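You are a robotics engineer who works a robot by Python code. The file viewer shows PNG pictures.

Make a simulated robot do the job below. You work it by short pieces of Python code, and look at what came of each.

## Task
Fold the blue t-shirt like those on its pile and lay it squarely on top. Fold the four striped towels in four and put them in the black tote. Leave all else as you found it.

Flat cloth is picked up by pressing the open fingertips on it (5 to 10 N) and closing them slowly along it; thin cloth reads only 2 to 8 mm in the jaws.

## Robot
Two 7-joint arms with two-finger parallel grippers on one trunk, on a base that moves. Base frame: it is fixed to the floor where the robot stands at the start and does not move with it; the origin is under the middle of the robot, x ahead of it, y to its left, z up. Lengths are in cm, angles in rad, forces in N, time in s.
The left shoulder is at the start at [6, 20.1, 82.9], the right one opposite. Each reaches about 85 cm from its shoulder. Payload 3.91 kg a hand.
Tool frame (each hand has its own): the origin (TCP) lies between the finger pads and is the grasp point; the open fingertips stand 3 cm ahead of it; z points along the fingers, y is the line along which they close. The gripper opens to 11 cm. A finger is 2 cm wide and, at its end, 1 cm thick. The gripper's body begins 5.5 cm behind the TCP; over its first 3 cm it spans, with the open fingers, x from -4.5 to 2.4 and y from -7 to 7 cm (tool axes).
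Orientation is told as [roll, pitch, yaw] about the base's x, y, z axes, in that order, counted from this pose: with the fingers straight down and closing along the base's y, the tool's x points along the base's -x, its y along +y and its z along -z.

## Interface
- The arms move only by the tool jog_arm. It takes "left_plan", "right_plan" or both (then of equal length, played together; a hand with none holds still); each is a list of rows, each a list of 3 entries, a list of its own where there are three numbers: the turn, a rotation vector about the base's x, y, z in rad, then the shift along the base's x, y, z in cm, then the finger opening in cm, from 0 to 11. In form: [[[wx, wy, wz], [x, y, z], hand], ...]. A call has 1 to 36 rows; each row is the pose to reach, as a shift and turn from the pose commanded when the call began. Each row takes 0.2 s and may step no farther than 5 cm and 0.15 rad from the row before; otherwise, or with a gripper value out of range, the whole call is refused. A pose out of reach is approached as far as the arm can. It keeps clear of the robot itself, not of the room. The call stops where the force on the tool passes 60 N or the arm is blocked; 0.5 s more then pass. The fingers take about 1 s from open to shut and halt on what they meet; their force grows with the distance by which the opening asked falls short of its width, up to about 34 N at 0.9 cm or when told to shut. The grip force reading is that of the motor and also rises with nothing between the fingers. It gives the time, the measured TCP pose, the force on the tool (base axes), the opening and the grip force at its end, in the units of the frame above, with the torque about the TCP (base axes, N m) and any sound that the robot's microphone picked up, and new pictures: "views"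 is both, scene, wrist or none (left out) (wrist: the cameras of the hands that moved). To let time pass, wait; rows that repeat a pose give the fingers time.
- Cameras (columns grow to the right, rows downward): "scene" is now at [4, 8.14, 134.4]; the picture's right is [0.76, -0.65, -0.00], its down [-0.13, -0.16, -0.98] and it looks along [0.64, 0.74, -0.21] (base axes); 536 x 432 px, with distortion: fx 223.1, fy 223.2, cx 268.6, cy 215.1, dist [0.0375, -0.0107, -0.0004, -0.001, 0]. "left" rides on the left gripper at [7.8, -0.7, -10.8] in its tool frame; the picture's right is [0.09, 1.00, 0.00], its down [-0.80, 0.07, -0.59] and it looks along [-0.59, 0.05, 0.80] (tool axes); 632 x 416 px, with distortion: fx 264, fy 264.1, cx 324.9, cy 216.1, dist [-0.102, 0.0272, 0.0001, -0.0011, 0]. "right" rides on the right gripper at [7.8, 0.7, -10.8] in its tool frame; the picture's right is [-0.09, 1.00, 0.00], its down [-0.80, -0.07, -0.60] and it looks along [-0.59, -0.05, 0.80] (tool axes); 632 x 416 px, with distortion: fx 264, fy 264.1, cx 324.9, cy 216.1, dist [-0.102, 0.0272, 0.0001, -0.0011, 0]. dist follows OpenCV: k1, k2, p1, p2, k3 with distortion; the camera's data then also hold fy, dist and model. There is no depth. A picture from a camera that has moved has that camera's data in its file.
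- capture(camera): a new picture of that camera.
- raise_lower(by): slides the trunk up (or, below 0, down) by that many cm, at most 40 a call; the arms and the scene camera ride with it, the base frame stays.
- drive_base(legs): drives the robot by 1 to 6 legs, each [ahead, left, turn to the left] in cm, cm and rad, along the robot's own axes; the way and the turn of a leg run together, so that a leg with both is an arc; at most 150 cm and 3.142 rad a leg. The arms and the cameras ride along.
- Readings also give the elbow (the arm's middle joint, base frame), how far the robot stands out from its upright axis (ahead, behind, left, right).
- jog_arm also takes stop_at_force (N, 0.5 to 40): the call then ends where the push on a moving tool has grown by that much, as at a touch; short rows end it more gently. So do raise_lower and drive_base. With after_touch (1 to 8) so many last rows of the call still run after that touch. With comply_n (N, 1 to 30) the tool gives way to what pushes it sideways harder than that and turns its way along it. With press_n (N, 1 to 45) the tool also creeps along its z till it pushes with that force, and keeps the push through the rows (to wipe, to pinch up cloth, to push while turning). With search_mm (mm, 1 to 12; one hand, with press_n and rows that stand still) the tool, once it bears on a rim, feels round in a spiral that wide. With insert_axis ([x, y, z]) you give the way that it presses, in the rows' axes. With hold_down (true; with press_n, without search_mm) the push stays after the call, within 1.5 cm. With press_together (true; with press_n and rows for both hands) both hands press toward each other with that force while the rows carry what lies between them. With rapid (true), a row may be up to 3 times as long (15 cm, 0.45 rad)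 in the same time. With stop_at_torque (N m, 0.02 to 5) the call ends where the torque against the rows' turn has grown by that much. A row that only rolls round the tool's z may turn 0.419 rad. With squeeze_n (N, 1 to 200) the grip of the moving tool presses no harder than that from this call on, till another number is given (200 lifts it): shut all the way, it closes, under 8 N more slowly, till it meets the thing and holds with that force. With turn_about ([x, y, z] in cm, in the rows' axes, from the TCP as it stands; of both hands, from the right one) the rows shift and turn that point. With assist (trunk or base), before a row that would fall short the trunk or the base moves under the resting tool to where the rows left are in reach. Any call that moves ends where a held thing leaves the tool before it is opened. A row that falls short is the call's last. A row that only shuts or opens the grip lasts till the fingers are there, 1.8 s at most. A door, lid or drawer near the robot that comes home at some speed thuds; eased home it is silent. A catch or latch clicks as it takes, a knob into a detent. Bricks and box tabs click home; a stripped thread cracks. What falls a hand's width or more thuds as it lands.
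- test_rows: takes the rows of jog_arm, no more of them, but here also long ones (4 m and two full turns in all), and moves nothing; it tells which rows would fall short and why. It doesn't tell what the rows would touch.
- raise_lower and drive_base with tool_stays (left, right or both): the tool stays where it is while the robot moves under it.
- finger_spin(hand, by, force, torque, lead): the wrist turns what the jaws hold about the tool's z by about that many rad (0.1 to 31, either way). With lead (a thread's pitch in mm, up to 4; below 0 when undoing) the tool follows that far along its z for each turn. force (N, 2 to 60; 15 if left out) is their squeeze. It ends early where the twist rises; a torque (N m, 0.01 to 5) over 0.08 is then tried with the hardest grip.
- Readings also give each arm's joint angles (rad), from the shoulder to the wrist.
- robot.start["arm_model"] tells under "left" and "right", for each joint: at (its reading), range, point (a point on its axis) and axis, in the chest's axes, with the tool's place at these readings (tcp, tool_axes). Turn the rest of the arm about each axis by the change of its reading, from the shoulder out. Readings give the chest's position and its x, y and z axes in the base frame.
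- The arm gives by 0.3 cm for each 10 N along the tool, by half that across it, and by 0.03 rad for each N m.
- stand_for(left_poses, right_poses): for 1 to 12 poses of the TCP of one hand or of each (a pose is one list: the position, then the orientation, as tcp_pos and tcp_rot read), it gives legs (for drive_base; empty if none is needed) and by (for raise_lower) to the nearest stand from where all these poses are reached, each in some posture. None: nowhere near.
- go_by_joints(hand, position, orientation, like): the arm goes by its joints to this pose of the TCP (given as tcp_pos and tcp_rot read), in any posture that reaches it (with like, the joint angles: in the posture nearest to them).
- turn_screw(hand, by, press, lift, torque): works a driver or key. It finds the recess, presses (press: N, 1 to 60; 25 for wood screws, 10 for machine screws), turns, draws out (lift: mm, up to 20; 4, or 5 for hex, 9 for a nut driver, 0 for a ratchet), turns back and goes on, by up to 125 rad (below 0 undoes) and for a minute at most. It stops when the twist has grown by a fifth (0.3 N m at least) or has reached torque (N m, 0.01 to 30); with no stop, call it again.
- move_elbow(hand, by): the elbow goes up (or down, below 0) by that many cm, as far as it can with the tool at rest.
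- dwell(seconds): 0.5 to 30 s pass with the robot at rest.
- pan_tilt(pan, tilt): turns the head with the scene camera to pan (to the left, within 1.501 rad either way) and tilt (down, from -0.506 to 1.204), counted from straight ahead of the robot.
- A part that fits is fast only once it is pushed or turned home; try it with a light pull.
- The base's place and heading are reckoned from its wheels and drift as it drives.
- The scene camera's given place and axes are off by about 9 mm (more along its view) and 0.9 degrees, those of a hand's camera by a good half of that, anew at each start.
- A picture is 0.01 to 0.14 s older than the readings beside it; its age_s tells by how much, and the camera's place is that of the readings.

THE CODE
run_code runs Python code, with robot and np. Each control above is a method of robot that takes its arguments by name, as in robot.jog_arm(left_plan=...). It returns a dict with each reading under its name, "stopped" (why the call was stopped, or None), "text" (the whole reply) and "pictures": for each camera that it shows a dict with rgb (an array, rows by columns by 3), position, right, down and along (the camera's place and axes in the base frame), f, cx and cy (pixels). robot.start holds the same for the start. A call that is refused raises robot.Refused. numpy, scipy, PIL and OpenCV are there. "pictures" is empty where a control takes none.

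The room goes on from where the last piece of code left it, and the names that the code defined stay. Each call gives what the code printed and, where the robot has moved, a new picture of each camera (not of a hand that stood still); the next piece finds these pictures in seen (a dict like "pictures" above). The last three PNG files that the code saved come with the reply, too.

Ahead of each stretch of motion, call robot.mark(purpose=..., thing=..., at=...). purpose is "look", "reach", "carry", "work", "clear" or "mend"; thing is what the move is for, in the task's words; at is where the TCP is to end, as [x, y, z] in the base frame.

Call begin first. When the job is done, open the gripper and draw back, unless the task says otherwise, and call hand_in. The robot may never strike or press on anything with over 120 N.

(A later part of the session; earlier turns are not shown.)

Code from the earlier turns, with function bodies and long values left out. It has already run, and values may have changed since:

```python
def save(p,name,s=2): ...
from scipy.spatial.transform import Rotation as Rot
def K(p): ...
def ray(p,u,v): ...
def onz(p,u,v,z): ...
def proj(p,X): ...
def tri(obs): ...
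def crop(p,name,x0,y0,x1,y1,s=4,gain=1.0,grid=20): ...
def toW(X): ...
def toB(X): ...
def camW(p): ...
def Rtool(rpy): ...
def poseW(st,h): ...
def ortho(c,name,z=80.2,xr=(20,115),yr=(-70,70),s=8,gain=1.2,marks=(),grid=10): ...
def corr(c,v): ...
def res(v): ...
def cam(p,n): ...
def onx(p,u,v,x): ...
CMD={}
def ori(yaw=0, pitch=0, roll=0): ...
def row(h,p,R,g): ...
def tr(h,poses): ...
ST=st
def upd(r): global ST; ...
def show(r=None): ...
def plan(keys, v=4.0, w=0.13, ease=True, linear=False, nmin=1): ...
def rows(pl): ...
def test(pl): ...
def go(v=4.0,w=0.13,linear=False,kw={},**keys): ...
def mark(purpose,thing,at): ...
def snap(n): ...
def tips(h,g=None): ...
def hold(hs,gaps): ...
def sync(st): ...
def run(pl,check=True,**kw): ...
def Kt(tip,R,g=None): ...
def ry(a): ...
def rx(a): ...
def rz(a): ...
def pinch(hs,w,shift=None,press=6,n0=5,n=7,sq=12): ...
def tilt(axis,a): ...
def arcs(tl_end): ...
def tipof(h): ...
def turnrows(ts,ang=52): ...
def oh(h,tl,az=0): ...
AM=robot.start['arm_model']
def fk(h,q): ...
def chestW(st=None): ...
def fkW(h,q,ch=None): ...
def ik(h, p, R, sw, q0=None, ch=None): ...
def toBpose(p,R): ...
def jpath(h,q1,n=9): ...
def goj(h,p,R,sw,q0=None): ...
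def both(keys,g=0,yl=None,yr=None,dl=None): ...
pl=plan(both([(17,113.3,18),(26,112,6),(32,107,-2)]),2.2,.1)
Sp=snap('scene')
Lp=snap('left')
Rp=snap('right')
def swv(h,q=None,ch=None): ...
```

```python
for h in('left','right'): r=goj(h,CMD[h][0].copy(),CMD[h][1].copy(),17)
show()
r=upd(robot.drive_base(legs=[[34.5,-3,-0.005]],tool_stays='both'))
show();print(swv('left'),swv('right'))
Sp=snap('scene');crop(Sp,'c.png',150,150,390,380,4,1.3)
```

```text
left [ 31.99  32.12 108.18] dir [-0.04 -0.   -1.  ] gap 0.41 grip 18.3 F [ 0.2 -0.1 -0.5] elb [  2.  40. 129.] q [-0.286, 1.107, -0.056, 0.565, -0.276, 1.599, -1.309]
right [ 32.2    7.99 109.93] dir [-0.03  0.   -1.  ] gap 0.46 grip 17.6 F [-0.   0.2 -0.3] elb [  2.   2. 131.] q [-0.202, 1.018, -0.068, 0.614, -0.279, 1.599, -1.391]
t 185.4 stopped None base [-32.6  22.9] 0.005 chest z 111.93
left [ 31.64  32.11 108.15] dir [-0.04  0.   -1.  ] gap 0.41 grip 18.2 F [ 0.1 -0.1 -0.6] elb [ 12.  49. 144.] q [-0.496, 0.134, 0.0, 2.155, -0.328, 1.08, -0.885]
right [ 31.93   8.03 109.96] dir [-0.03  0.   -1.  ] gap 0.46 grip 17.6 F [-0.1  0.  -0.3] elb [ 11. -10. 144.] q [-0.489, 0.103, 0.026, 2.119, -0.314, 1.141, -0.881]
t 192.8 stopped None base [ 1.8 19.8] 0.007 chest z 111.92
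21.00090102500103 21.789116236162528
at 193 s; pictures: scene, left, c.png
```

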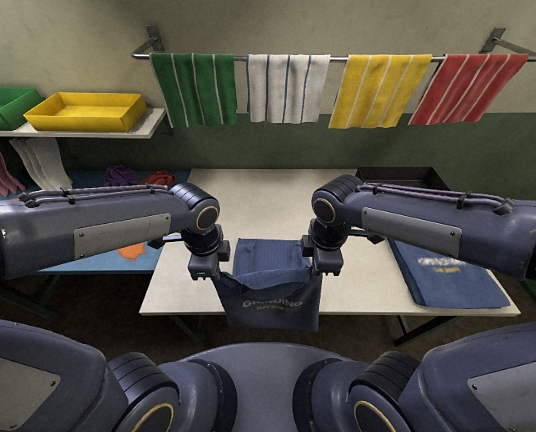

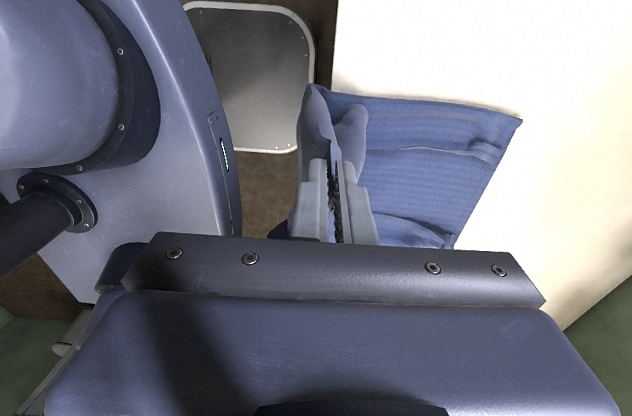

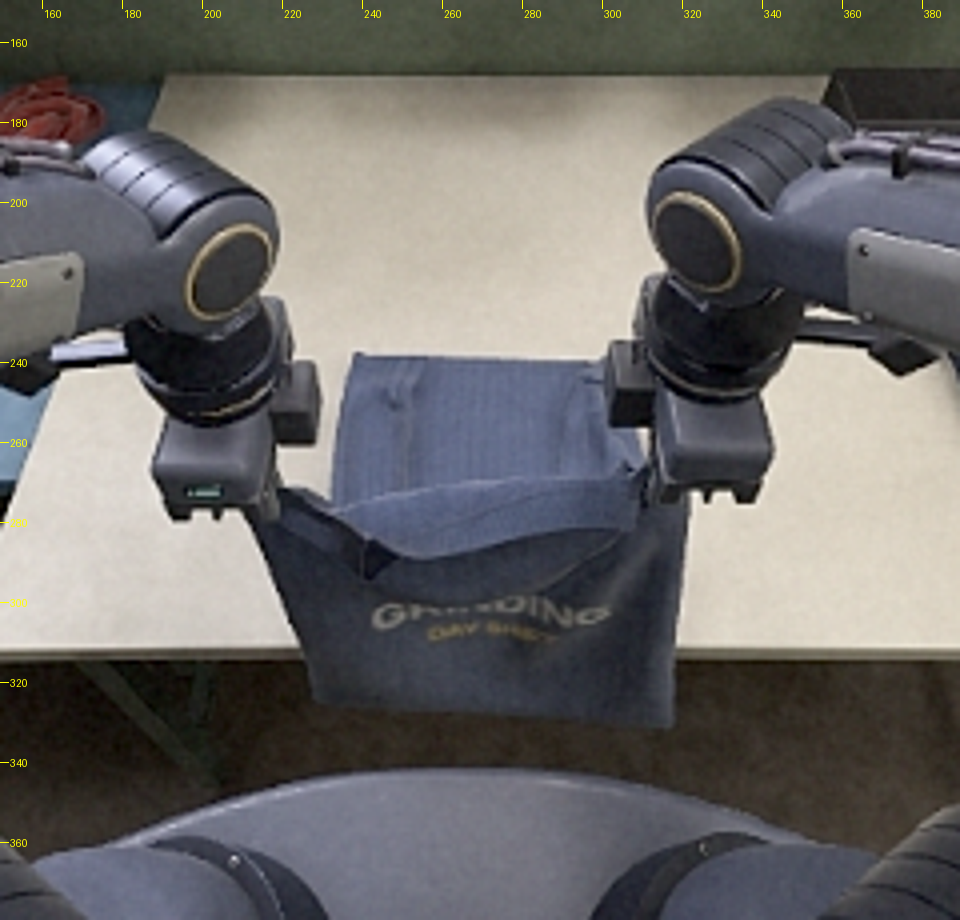

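```python
k=[(38,101.5,-12),(45,94.3,-25),(51.3,88,-36),(55.6,84.6,-42)]
L=[];R_=[]
for (x,z,tl),u in zip(k,(.3,.65,.9,1)):
    b=both([(x,z,tl)],yl=32.1-1.3*u,yr=8-1.6*u);L+=b['left'];R_+=b['right']
L[-1]=Kt([54.1,30.8,83.8],oh('left',-42),0)
r=go(left=L,right=R_,v=2.2,w=0.1)
show()
Sp=snap('scene');Lp=snap('left');Rp=snap('right');_=ortho(Sp,'a.png',82,(20,80),(-10,50),14,grid=5)
crop(Lp,'b.png',60,0,520,260,3,1.4);crop(Rp,'c.png',140,0,600,260,3,1.4)
```

```text
left [56.16 30.73 86.03] dir [-0.67  0.   -0.74] gap 0.41 grip 17.9 F [-0.4 -0.3 -0.3] elb [ 41.  37. 113.] q [-0.096, 1.574, -0.035, 0.424, -0.18, 1.909, -1.349]
right [57.58  6.37 86.8 ] dir [-0.67  0.   -0.75] gap 0.43 grip 17.1 F [-0.5 -0.1  0. ] elb [ 42.   2. 112.] q [-0.047, 1.587, -0.052, 0.33, -0.195, 1.972, -1.407]
t 198.0 stopped None base [ 1.8 19.8] 0.007 chest z 111.92
at 198 s; pictures: scene, right, left, a.png, b.png, c.png
```

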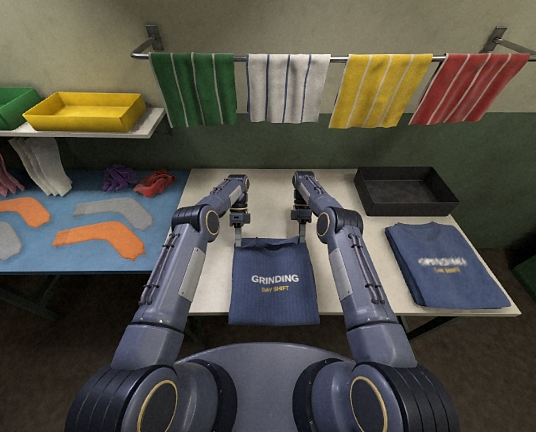

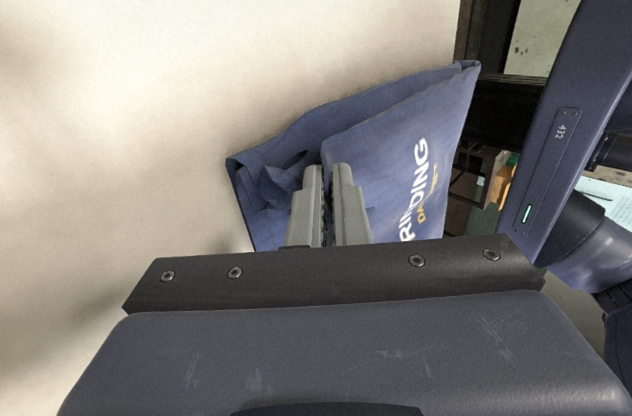

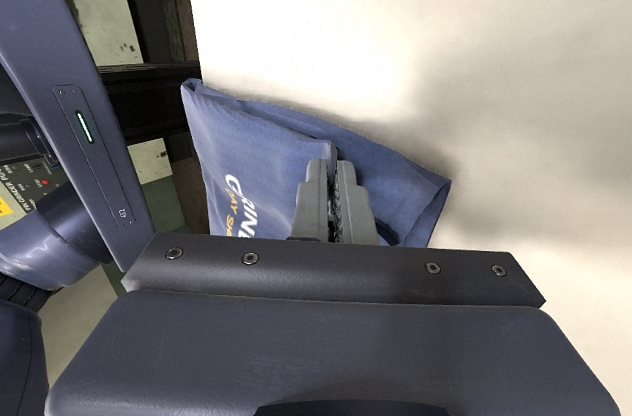

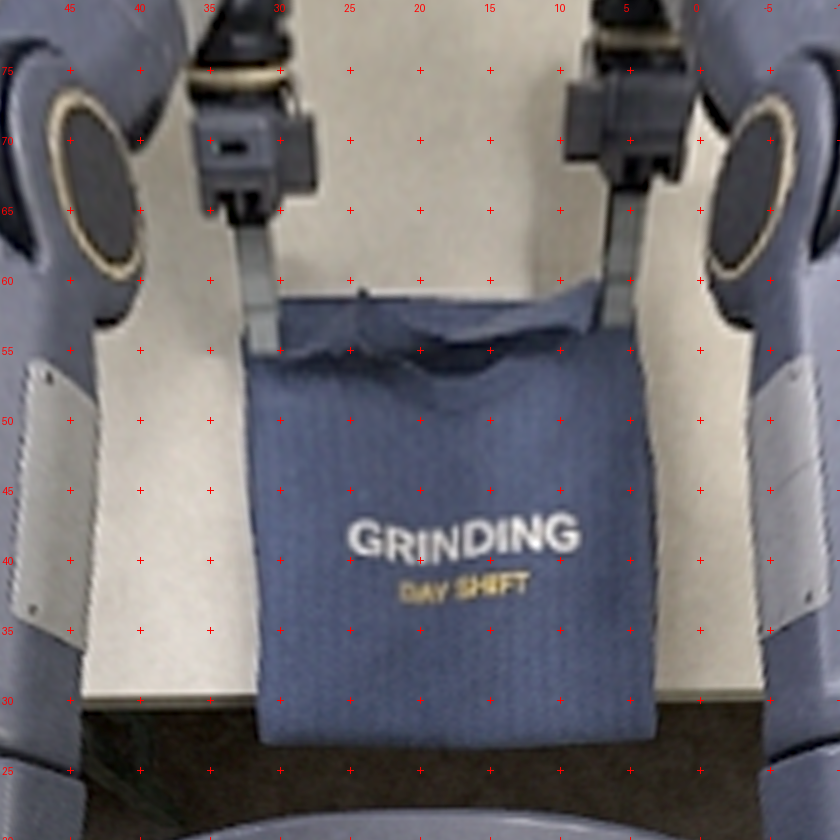

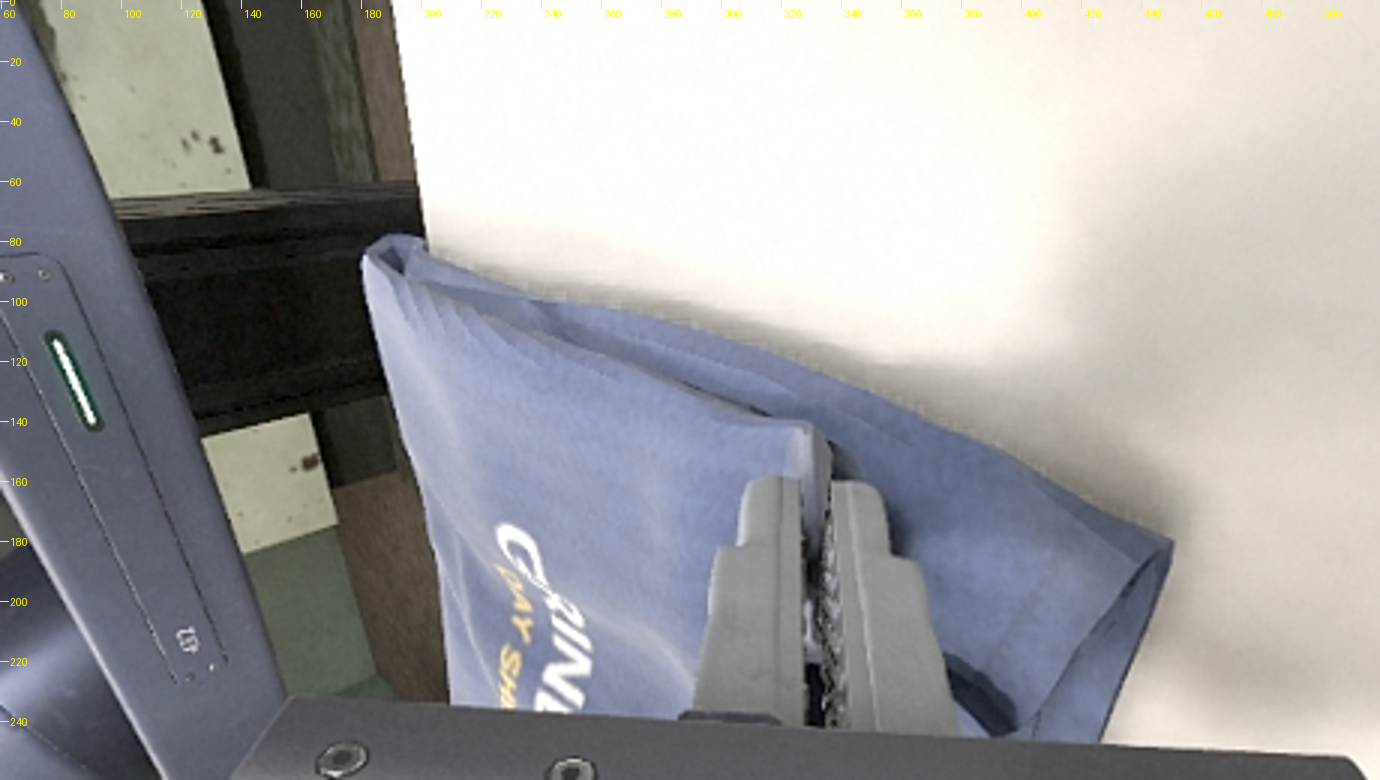

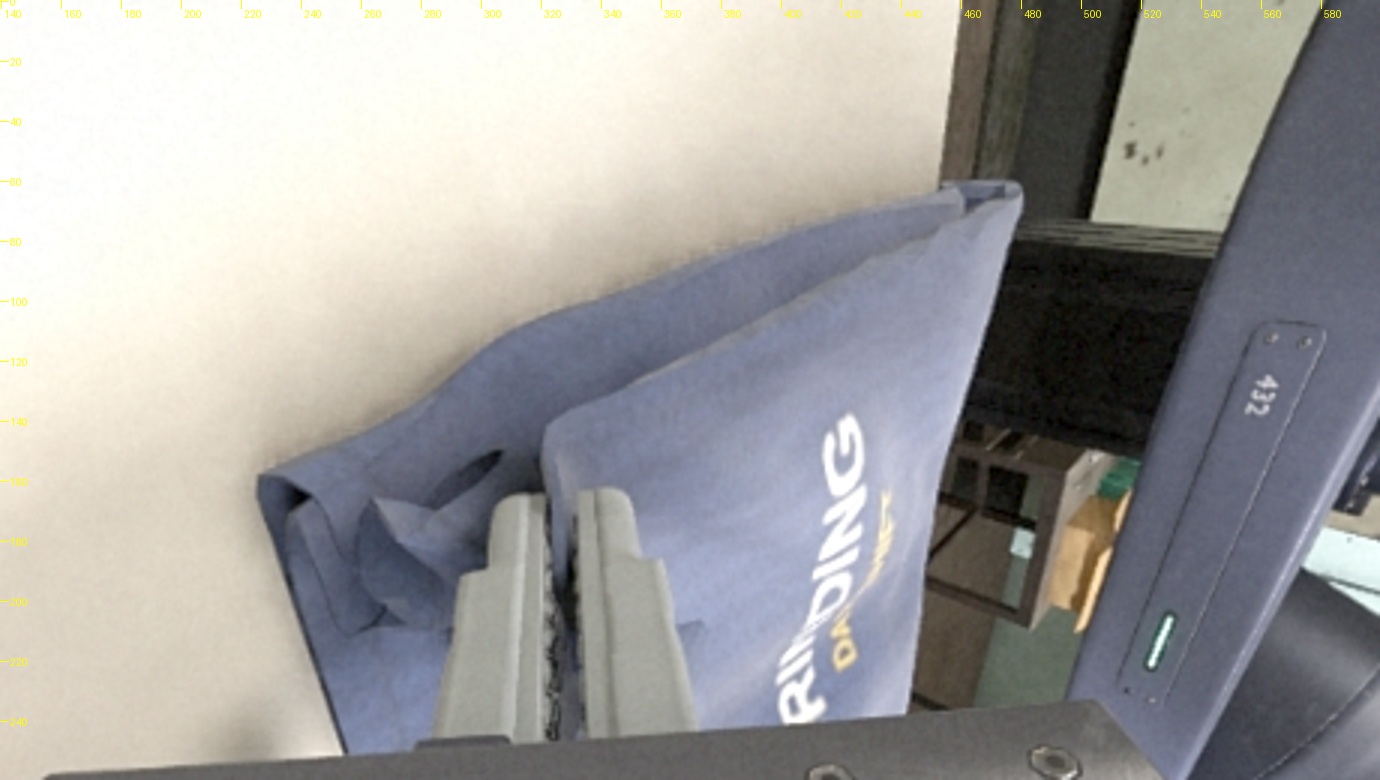

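```python
mark('clear','blue t-shirt: let go of the shoulders',[60,19,98])
tl_,tr_=tipof('left'),tipof('right')
r=go(left=[Kt(tl_+[0,0,.5],oh('left',-40),3.5),Kt(tl_+[4,0.5,2.5],oh('left',-25),4),Kt([57,36,95],oh('left',0),7)],right=[Kt(tr_+[0,0,.5],oh('right',-40),3.5),Kt(tr_+[4,-.5,2.5],oh('right',-25),4),Kt([58,1,95],oh('right',0),7)],v=3,w=0.12,kw=dict(squeeze_n=200))
show()
Sp=snap('scene');Lp=snap('left');Rp=snap('right');_=ortho(Sp,'a.png',82,(20,80),(-65,45),11,grid=5)
crop(Lp,'b.png',60,0,520,260,3,1.4);crop(Rp,'c.png',140,0,600,260,3,1.4)
```

```text
left [56.92 36.03 97.99] dir [-0. -0. -1.] gap 6.87 grip 0.0 F [-0.1 -0.2  0. ] elb [ 32.  44. 135.] q [-0.185, 0.808, -0.091, 1.401, -0.333, 1.002, -1.269]
right [57.99  0.98 98.02] dir [-0.01 -0.   -1.  ] gap 6.84 grip 0.0 F [-0.1 -0.1  0.1] elb [ 32.  -5. 135.] q [-0.122, 0.805, -0.098, 1.363, -0.33, 1.028, -1.333]
t 201.0 stopped None base [ 1.8 19.8] 0.007 chest z 111.92
at 201 s; pictures: scene, right, left, a.png, b.png, c.png
```

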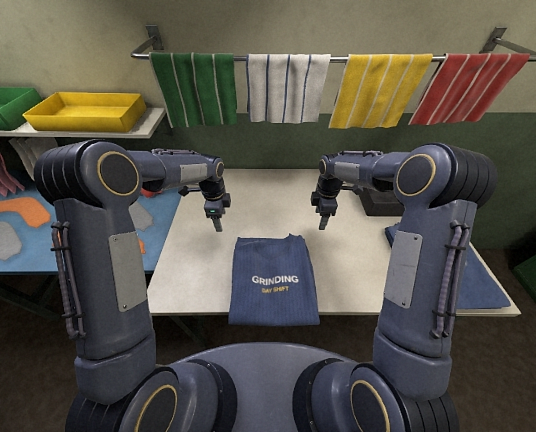

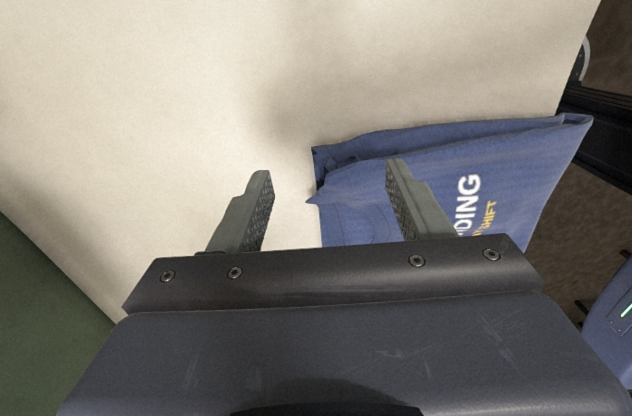

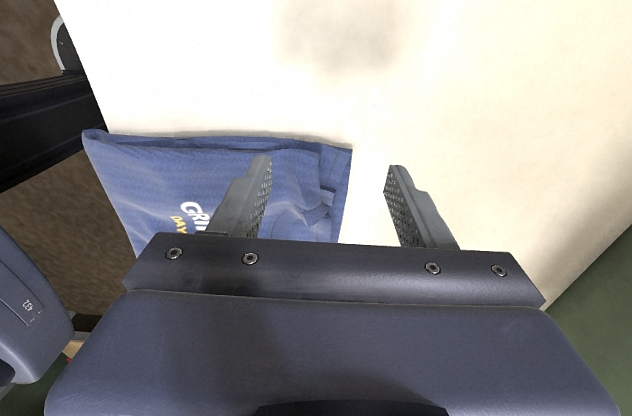

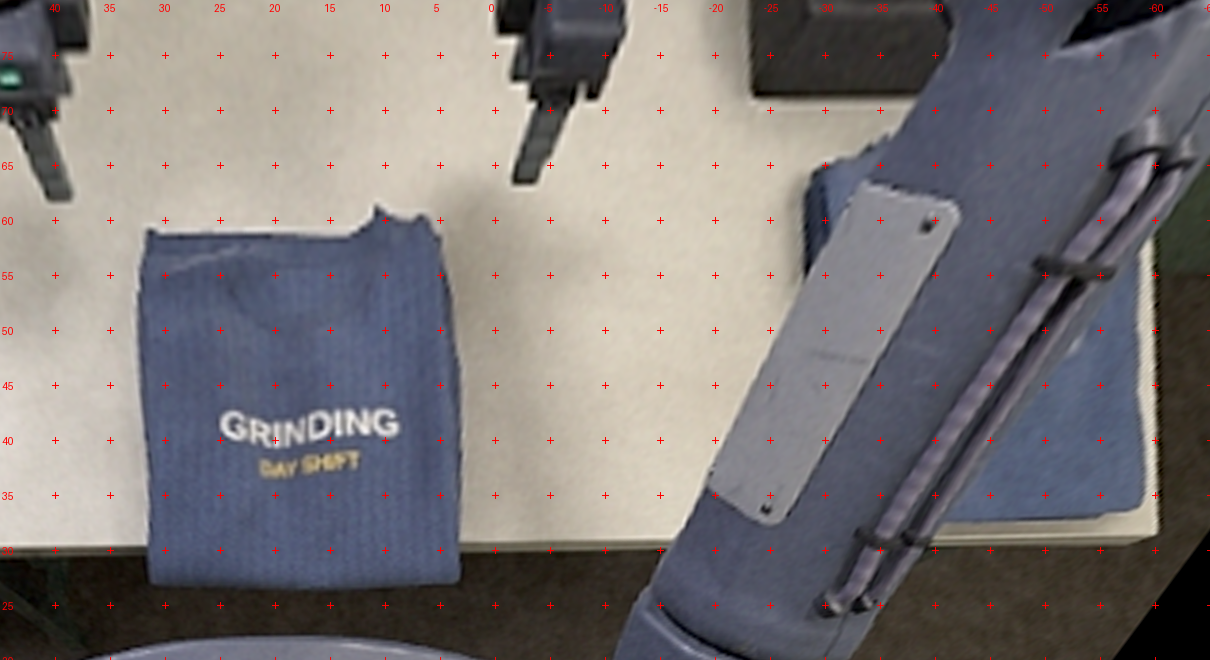

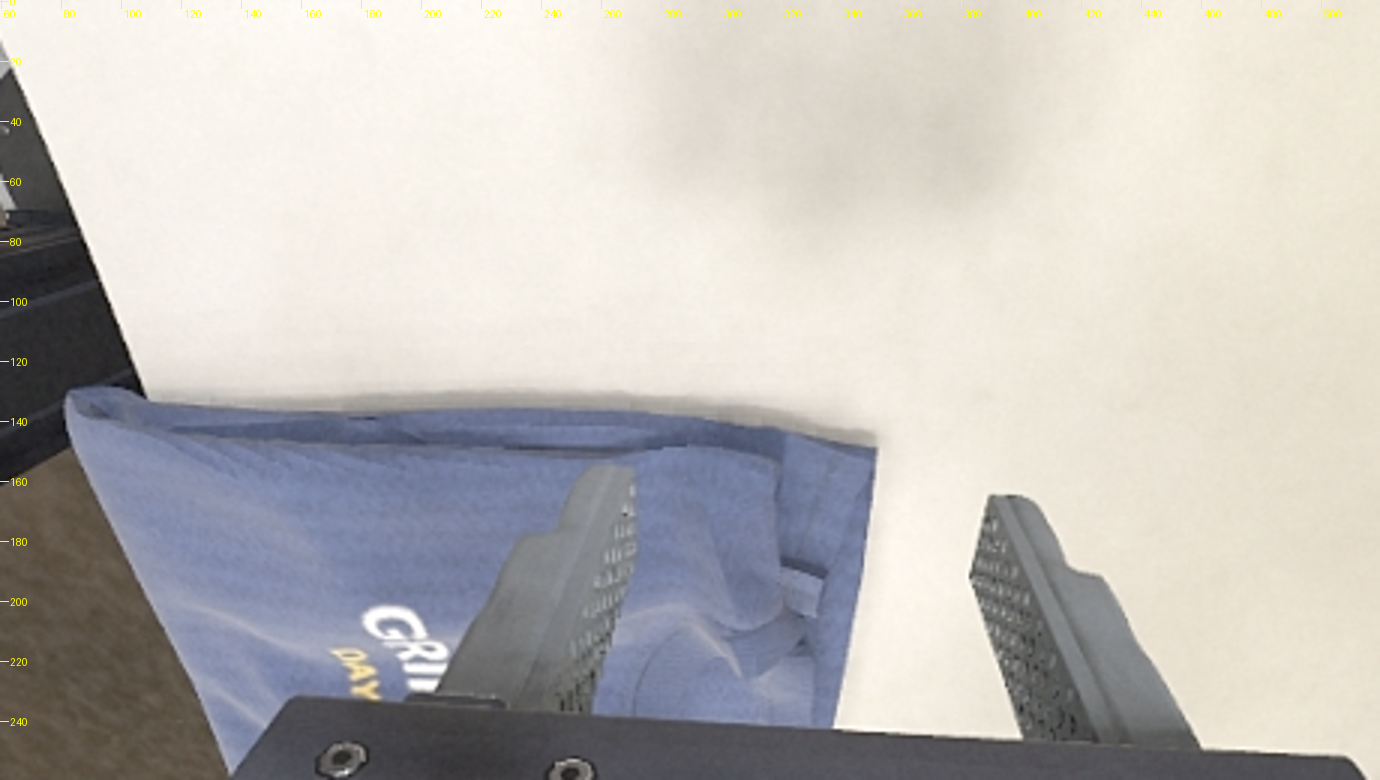

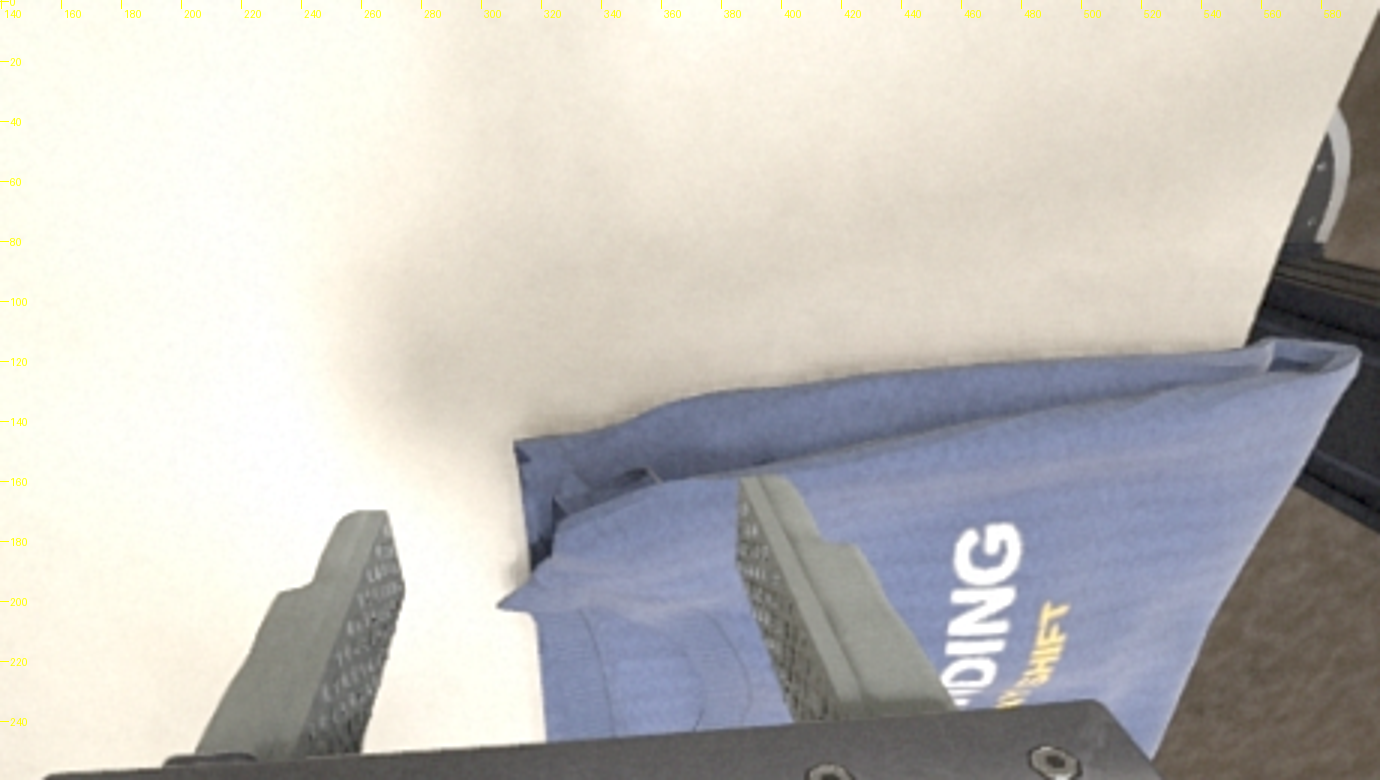

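```python
def jac(h,q,ch):
    m=AM[h];R=np.eye(3);t=np.zeros(3);A=[];P=[]
    for i in range(7):
        a=np.array(m['axis'][i]);a=a/np.linalg.norm(a);p=np.array(m['point'][i]);P.append(R@p+t);A.append(R@a)
        Ri=Rot.from_rotvec(a*(q[i]-m['at'][i])).as_matrix();t=R@(p-Ri@p)+t;R=R@Ri
    x=R@np.array(m['tcp'])+t;c,C=ch
    J=np.array([np.r_[C@np.cross(a,x-p)/100,0.3*(C@a)] for a,p in zip(A,P)]).T
    return c+C@x,C@R@np.array(m['tool_axes']).T,J
def simarm(h,poses,q0=None,ch=None):
    ch=ch or chestW();q=np.array(ST[h+'_joint angles'] if q0 is None else q0,float);out=[]
    for p,R,_ in poses:
        for it in range(12):
            x,RR,J=jac(h,q,ch);e=np.r_[(p-x)/100,0.3*Rot.from_matrix(R@RR.T).as_rotvec()]
            dq=J.T@np.linalg.solve(J@J.T+1e-4*np.eye(6),e);q=q+dq*min(1,0.08/(np.abs(dq).max()+1e-9))
        out.append(q.copy())
    return out
ch0=(np.array([-32.6,22.9,111.9]),np.eye(3))
keep={h:list(CMD[h]) for h in CMD}
q0={'left':[0.038,1.337,0.173,1.822,0.227,-1.194,-2.131],'right':[-0.04,1.265,-0.101,1.937,0.133,-1.197,-1.836]}
for h in CMD: p,R,_=fkW(h,q0[h],ch0);CMD[h]=[p,R,0]
pl=plan(both([(21,88,60),(16,98,45),(15.5,107,28)]),2.2,.1)
for h in CMD: print(h,simarm(h,pl[h],q0[h],ch0)[-1].round(2))
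CMD.update(keep)
print('observed left [-1.251, 0.642, -1.068, 1.944, 0.173, 0.48, -1.41] right [-1.354, 0.66, -1.395, 2.009, 0.497, 0.55, -1.855]')
```

```text
left [-0.08  0.43  0.45  1.94  2.07 -0.79 -3.55]
right [-0.48  0.26 -0.18  1.99  2.41 -0.62 -3.94]
observed left [-1.251, 0.642, -1.068, 1.944, 0.173, 0.48, -1.41] right [-1.354, 0.66, -1.395, 2.009, 0.497, 0.55, -1.855]
at 201 s; pictures: none, as the robot has not moved
```

```python
print('fold',onz(Sp,229.5,324,81),onz(Sp,319.5,324,81),tri([(Lp,82,133),(Sp,229.5,324)]),tri([(Rp,592,116),(Sp,319.5,324)]))
mark('reach','folded blue t-shirt: its fold at the table edge',[28.5,17.5,83])
r=upd(robot.drive_base(legs=[[-29,-2,-0.007]]))
show()
YL,YR,DL=28.3,6.7,0
for h,y in(('left',YL),('right',YR)):
    p,R,_=Kt([22.5,y,81.5],oh(h,58));q,c=ik(h,p,R,22);print(h,q.round(2),c);print(jpath(h,q,7).round(0))
print(test(plan(both([(24,90,25),(22.5,81.5,58),(31,81.2,60)],7),3.5,.13)))
```

```text
fold [27.08303759 31.00053647 81.        ] [27.35628451  3.08513018 81.        ] (array([27.49625837, 31.25244827, 79.40537998]), [0.003852881603145016, 0.003852881603144758]) (array([27.54156342,  3.01524216, 80.38846742]), [0.06655677479244612, 0.06655677479244138])
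left [28.05 33.85 98.03] dir [-0. -0. -1.] gap 6.87 grip 0.1 F [-0.2 -0.2  0. ] elb [  3.  42. 135.] q [-0.185, 0.806, -0.091, 1.403, -0.333, 1.002, -1.269]
right [29.16 -1.19 98.05] dir [-0.01 -0.   -1.  ] gap 6.84 grip 0.0 F [-0.4 -0.   0.1] elb [  3.  -8. 135.] q [-0.122, 0.803, -0.098, 1.365, -0.33, 1.028, -1.332]
t 203.3 stopped None base [-27.   17.8] 0.007 chest z 111.92
left [-0.16  1.28 -0.04  2.14  0.3  -1.3  -1.85] 2.3668093876521817e-24
[[28. 34. 98.]
 [29. 28. 92.]
 [28. 25. 88.]
 [27. 23. 85.]
 [26. 23. 83.]
 [23. 25. 82.]
 [20. 28. 83.]]
right [-0.14  1.27 -0.04  2.15  0.29 -1.31 -1.84] 4.608625727963626e-28
[[29. -1. 98.]
 [30.  4. 92.]
 [29.  9. 88.]
 [28. 11. 85.]
 [26. 11. 83.]
 [23. 10. 82.]
 [20.  7. 83.]]
every row is in reach
at 203 s; pictures: scene, right, left
```

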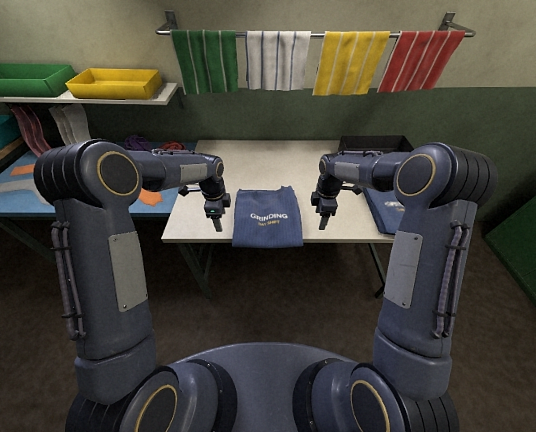

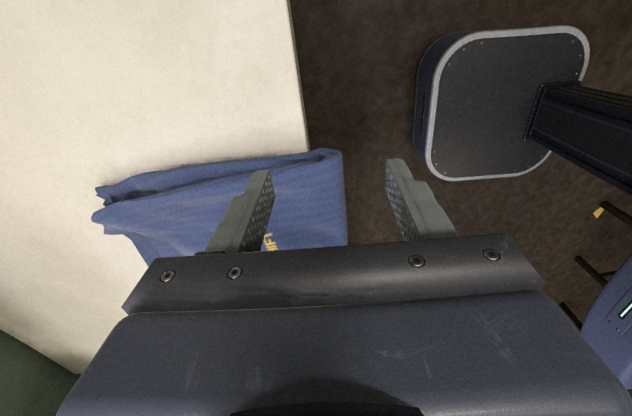

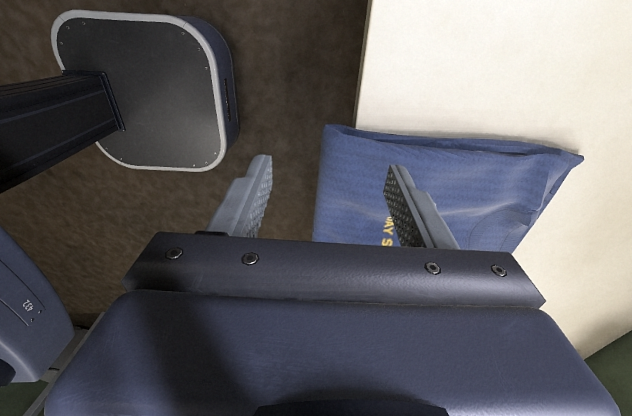

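```python
YL,YR=27.9,6.3
k0=both([(24.5,90,22),(22.5,84,50)],8,yl=36,yr=-1.5);k1=both([(23,80.6,61),(31,80.9,62)],8)
r=go(left=k0['left']+k1['left'],right=k0['right']+k1['right'],v=3,w=0.13)
show();print(swv('left'),swv('right'))
Sp=snap('scene');Lp=snap('left');Rp=snap('right')
crop(Lp,'b.png',200,60,520,260,4,1.4);crop(Rp,'c.png',140,60,460,260,4,1.4)
```

```text
left [28.41 27.98 82.25] dir [ 0.88 -0.   -0.47] gap 7.86 grip 0.0 F [ 0.1 -0.4 -0.1] elb [ 10.  31. 123.] q [-0.309, 1.328, -0.239, 1.878, 0.295, -1.086, -1.698]
right [28.31  6.27 82.3 ] dir [ 0.88 -0.   -0.47] gap 7.83 grip 0.1 F [ 0.3 -0.2  0.5] elb [  4.  18. 120.] q [-0.712, 1.541, -0.714, 1.901, 0.297, -0.944, -1.093]
t 207.4 stopped None base [-26.9  17.8] 0.007 chest z 111.93
7.1902452702955335 -29.05190517919602
at 207 s; pictures: scene, right, left, b.png, c.png
```

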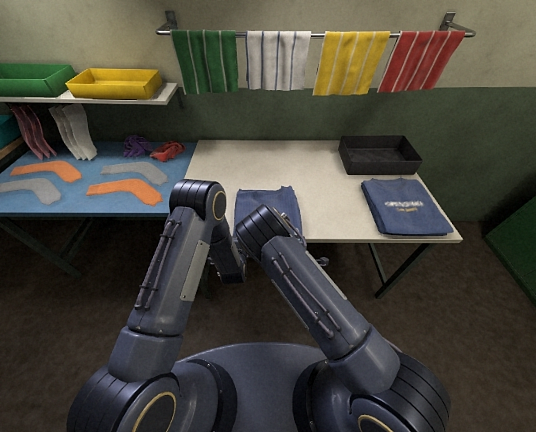

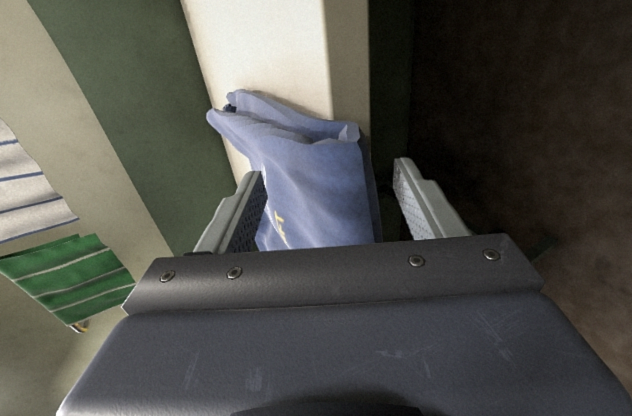

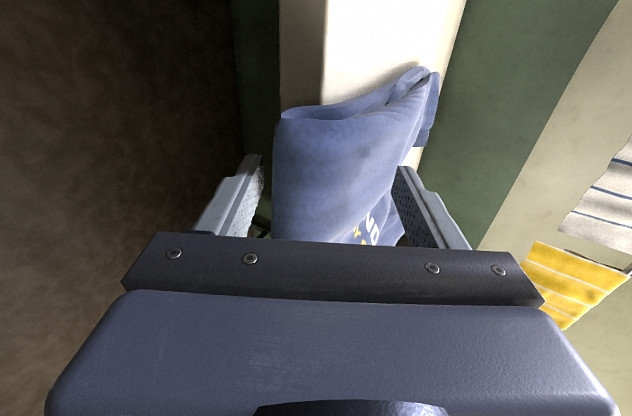

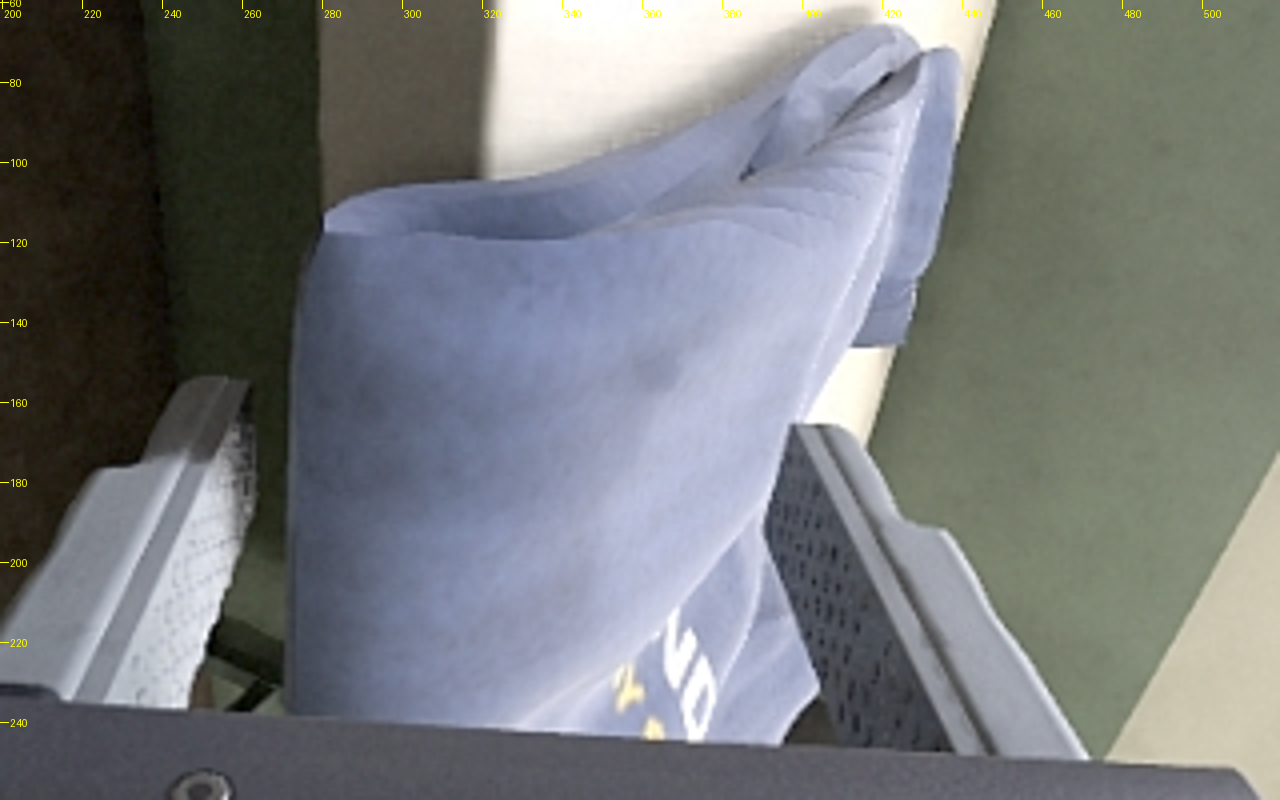

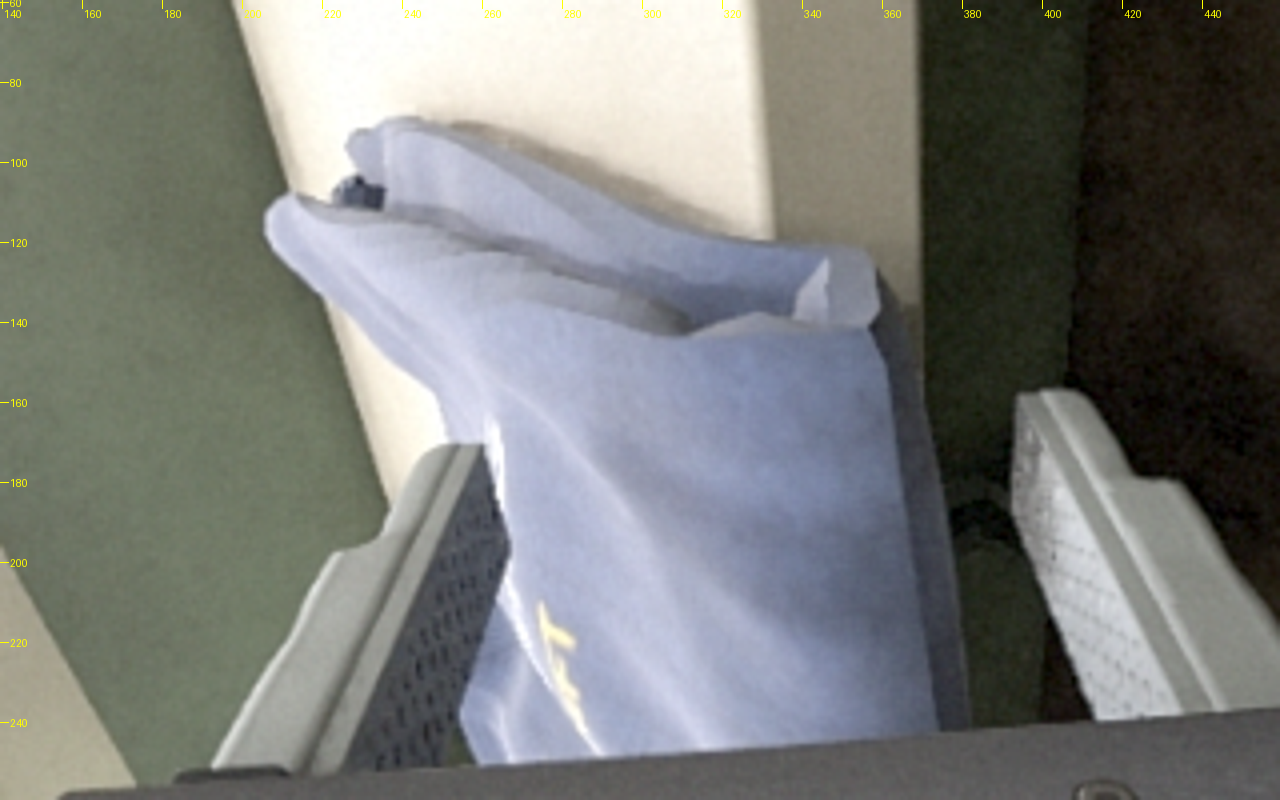

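```python
r=upd(robot.move_elbow(hand='right',by=6));print(swv('left'),swv('right'));show()
r=go(**both([(31.5,81.4,63)],3),v=1.2)
r=run(hold(['left','right'],[0]),check=False,squeeze_n=16)
show()
mark('carry','folded blue t-shirt, to its pile',[35,-44,86])
pl=plan(both([(32.5,90,68),(35,103,78),(38,118,88)]),2.8,.1)
r=run(pl)
show();print(swv('left'),swv('right'))
Sp=snap('scene');Lp=snap('left');Rp=snap('right')
crop(Lp,'b.png',0,0,632,260,2,1.4);crop(Rp,'c.png',0,0,632,260,2,1.4)
```

```text
7.181675254615027 -8.594219889499694
left [28.38 27.96 82.29] dir [ 0.88 -0.   -0.47] gap 7.86 grip 0.0 F [ 0.2 -0.4  0. ] elb [ 10.  31. 123.] q [-0.311, 1.326, -0.239, 1.88, 0.295, -1.086, -1.698]
right [28.33  6.31 82.32] dir [ 0.88 -0.   -0.47] gap 7.83 grip 0.1 F [ 0.4 -0.5  0.5] elb [  8.  10. 123.] q [-0.48, 1.386, -0.464, 1.901, 0.297, -1.031, -1.438]
t 208.6 stopped None base [-26.9  17.8] 0.007 chest z 111.92
left [28.81 27.86 82.78] dir [ 0.89  0.   -0.45] gap 1.04 grip 13.8 F [ 0.1 -0.8  0.2] elb [ 10.  31. 123.] q [-0.316, 1.325, -0.239, 1.873, 0.302, -1.096, -1.696]
right [28.83  6.34 82.8 ] dir [ 0.89  0.01 -0.45] gap 1.07 grip 11.8 F [ 0.4 -0.3  0.6] elb [  8.  10. 123.] q [-0.478, 1.382, -0.471, 1.895, 0.279, -1.047, -1.431]
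t 211.5 stopped None base [-26.9  17.8] 0.007 chest z 111.92
left [ 35.08  27.93 118.05] dir [ 1.   -0.   -0.04] gap 0.96 grip 17.8 F [ 0.1 -0.8 -0.7] elb [ -5.  37. 142.] q [-0.583, 0.613, -0.332, 1.909, 0.396, -0.867, -1.981]
right [ 35.11   6.26 118.05] dir [ 1.    0.   -0.03] gap 0.96 grip 14.6 F [ 0.4 -0.4 -0.1] elb [ -6.   3. 142.] q [-0.822, 0.682, -0.705, 1.932, 0.307, -0.81, -1.695]
t 215.0 stopped None base [-26.9  17.8] 0.007 chest z 111.87
8.436498215950925 -4.590677387098452
at 215 s; pictures: scene, right, left, b.png, c.png
```

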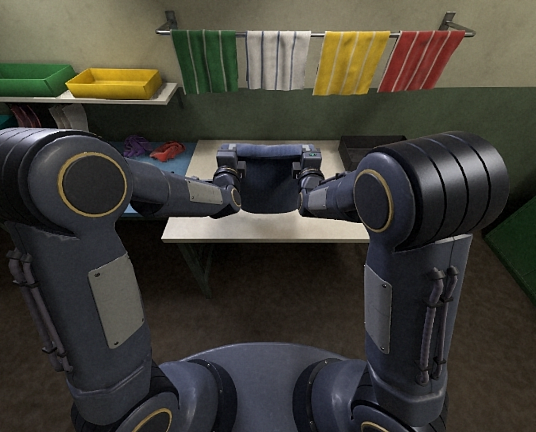

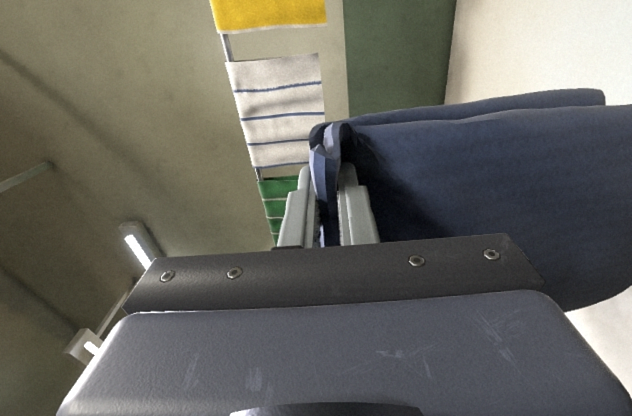

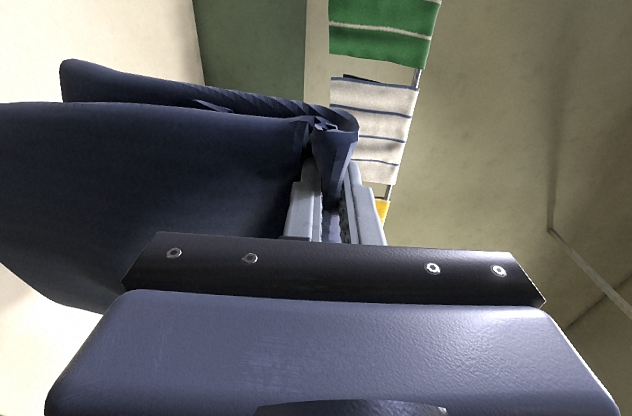

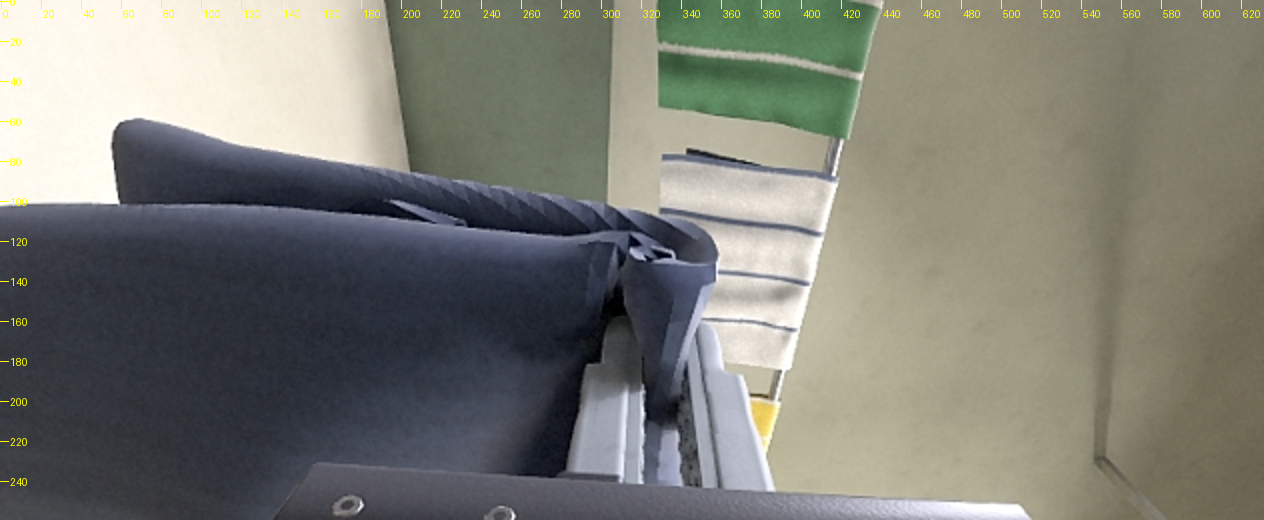

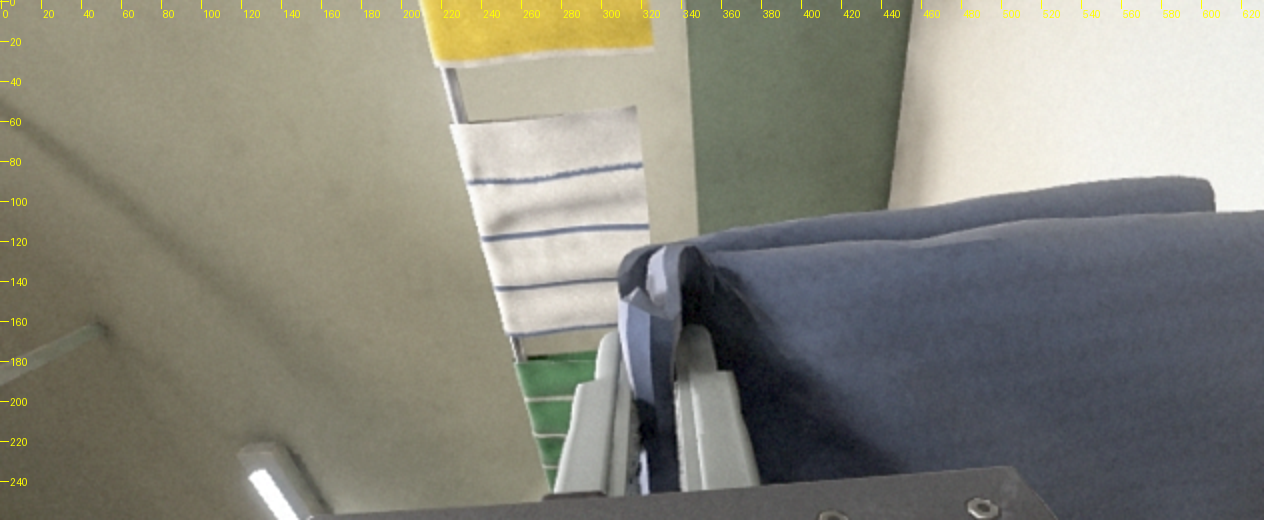

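```python
def ony(p,u,v,y):
    o,d=ray(p,u,v); return o+d*(y-o[1])/d[1]
print('lower corners',tri([(Lp,90,312),(Sp,297,211)]),tri([(Rp,566,312),(Sp,245,211)]))
crop(Sp,'a.png',200,130,340,230,7,1.8);crop(Lp,'b.png',0,40,400,340,3,2);crop(Rp,'c.png',280,40,632,340,3,2)
r=upd(robot.drive_base(legs=[[14,-61,-0.007]]))
show()
Sp=snap('scene');Lp=snap('left');Rp=snap('right')
```

```text
lower corners (array([39.28184338,  5.44878707, 89.38414875]), [1.0664674962223186, 1.0664674962223173]) (array([38.46593061, 26.84606551, 90.54149139]), [1.479779762768229, 1.4797797627682392])
left [ 48.93 -36.03 118.07] dir [ 1.   -0.03 -0.04] gap 0.96 grip 17.5 F [ 0.3 -0.9 -0.4] elb [  9. -26. 142.] q [-0.583, 0.613, -0.332, 1.911, 0.396, -0.871, -1.979]
right [ 48.39 -57.68 118.04] dir [ 1.   -0.02 -0.03] gap 0.96 grip 14.5 F [ 0.3 -0.2  0. ] elb [  7. -60. 142.] q [-0.822, 0.684, -0.703, 1.934, 0.307, -0.812, -1.695]
t 220.3 stopped None base [-12.9 -44.5] -0.025 chest z 111.87
at 221 s; pictures: scene, right, left, a.png, b.png, c.png
```

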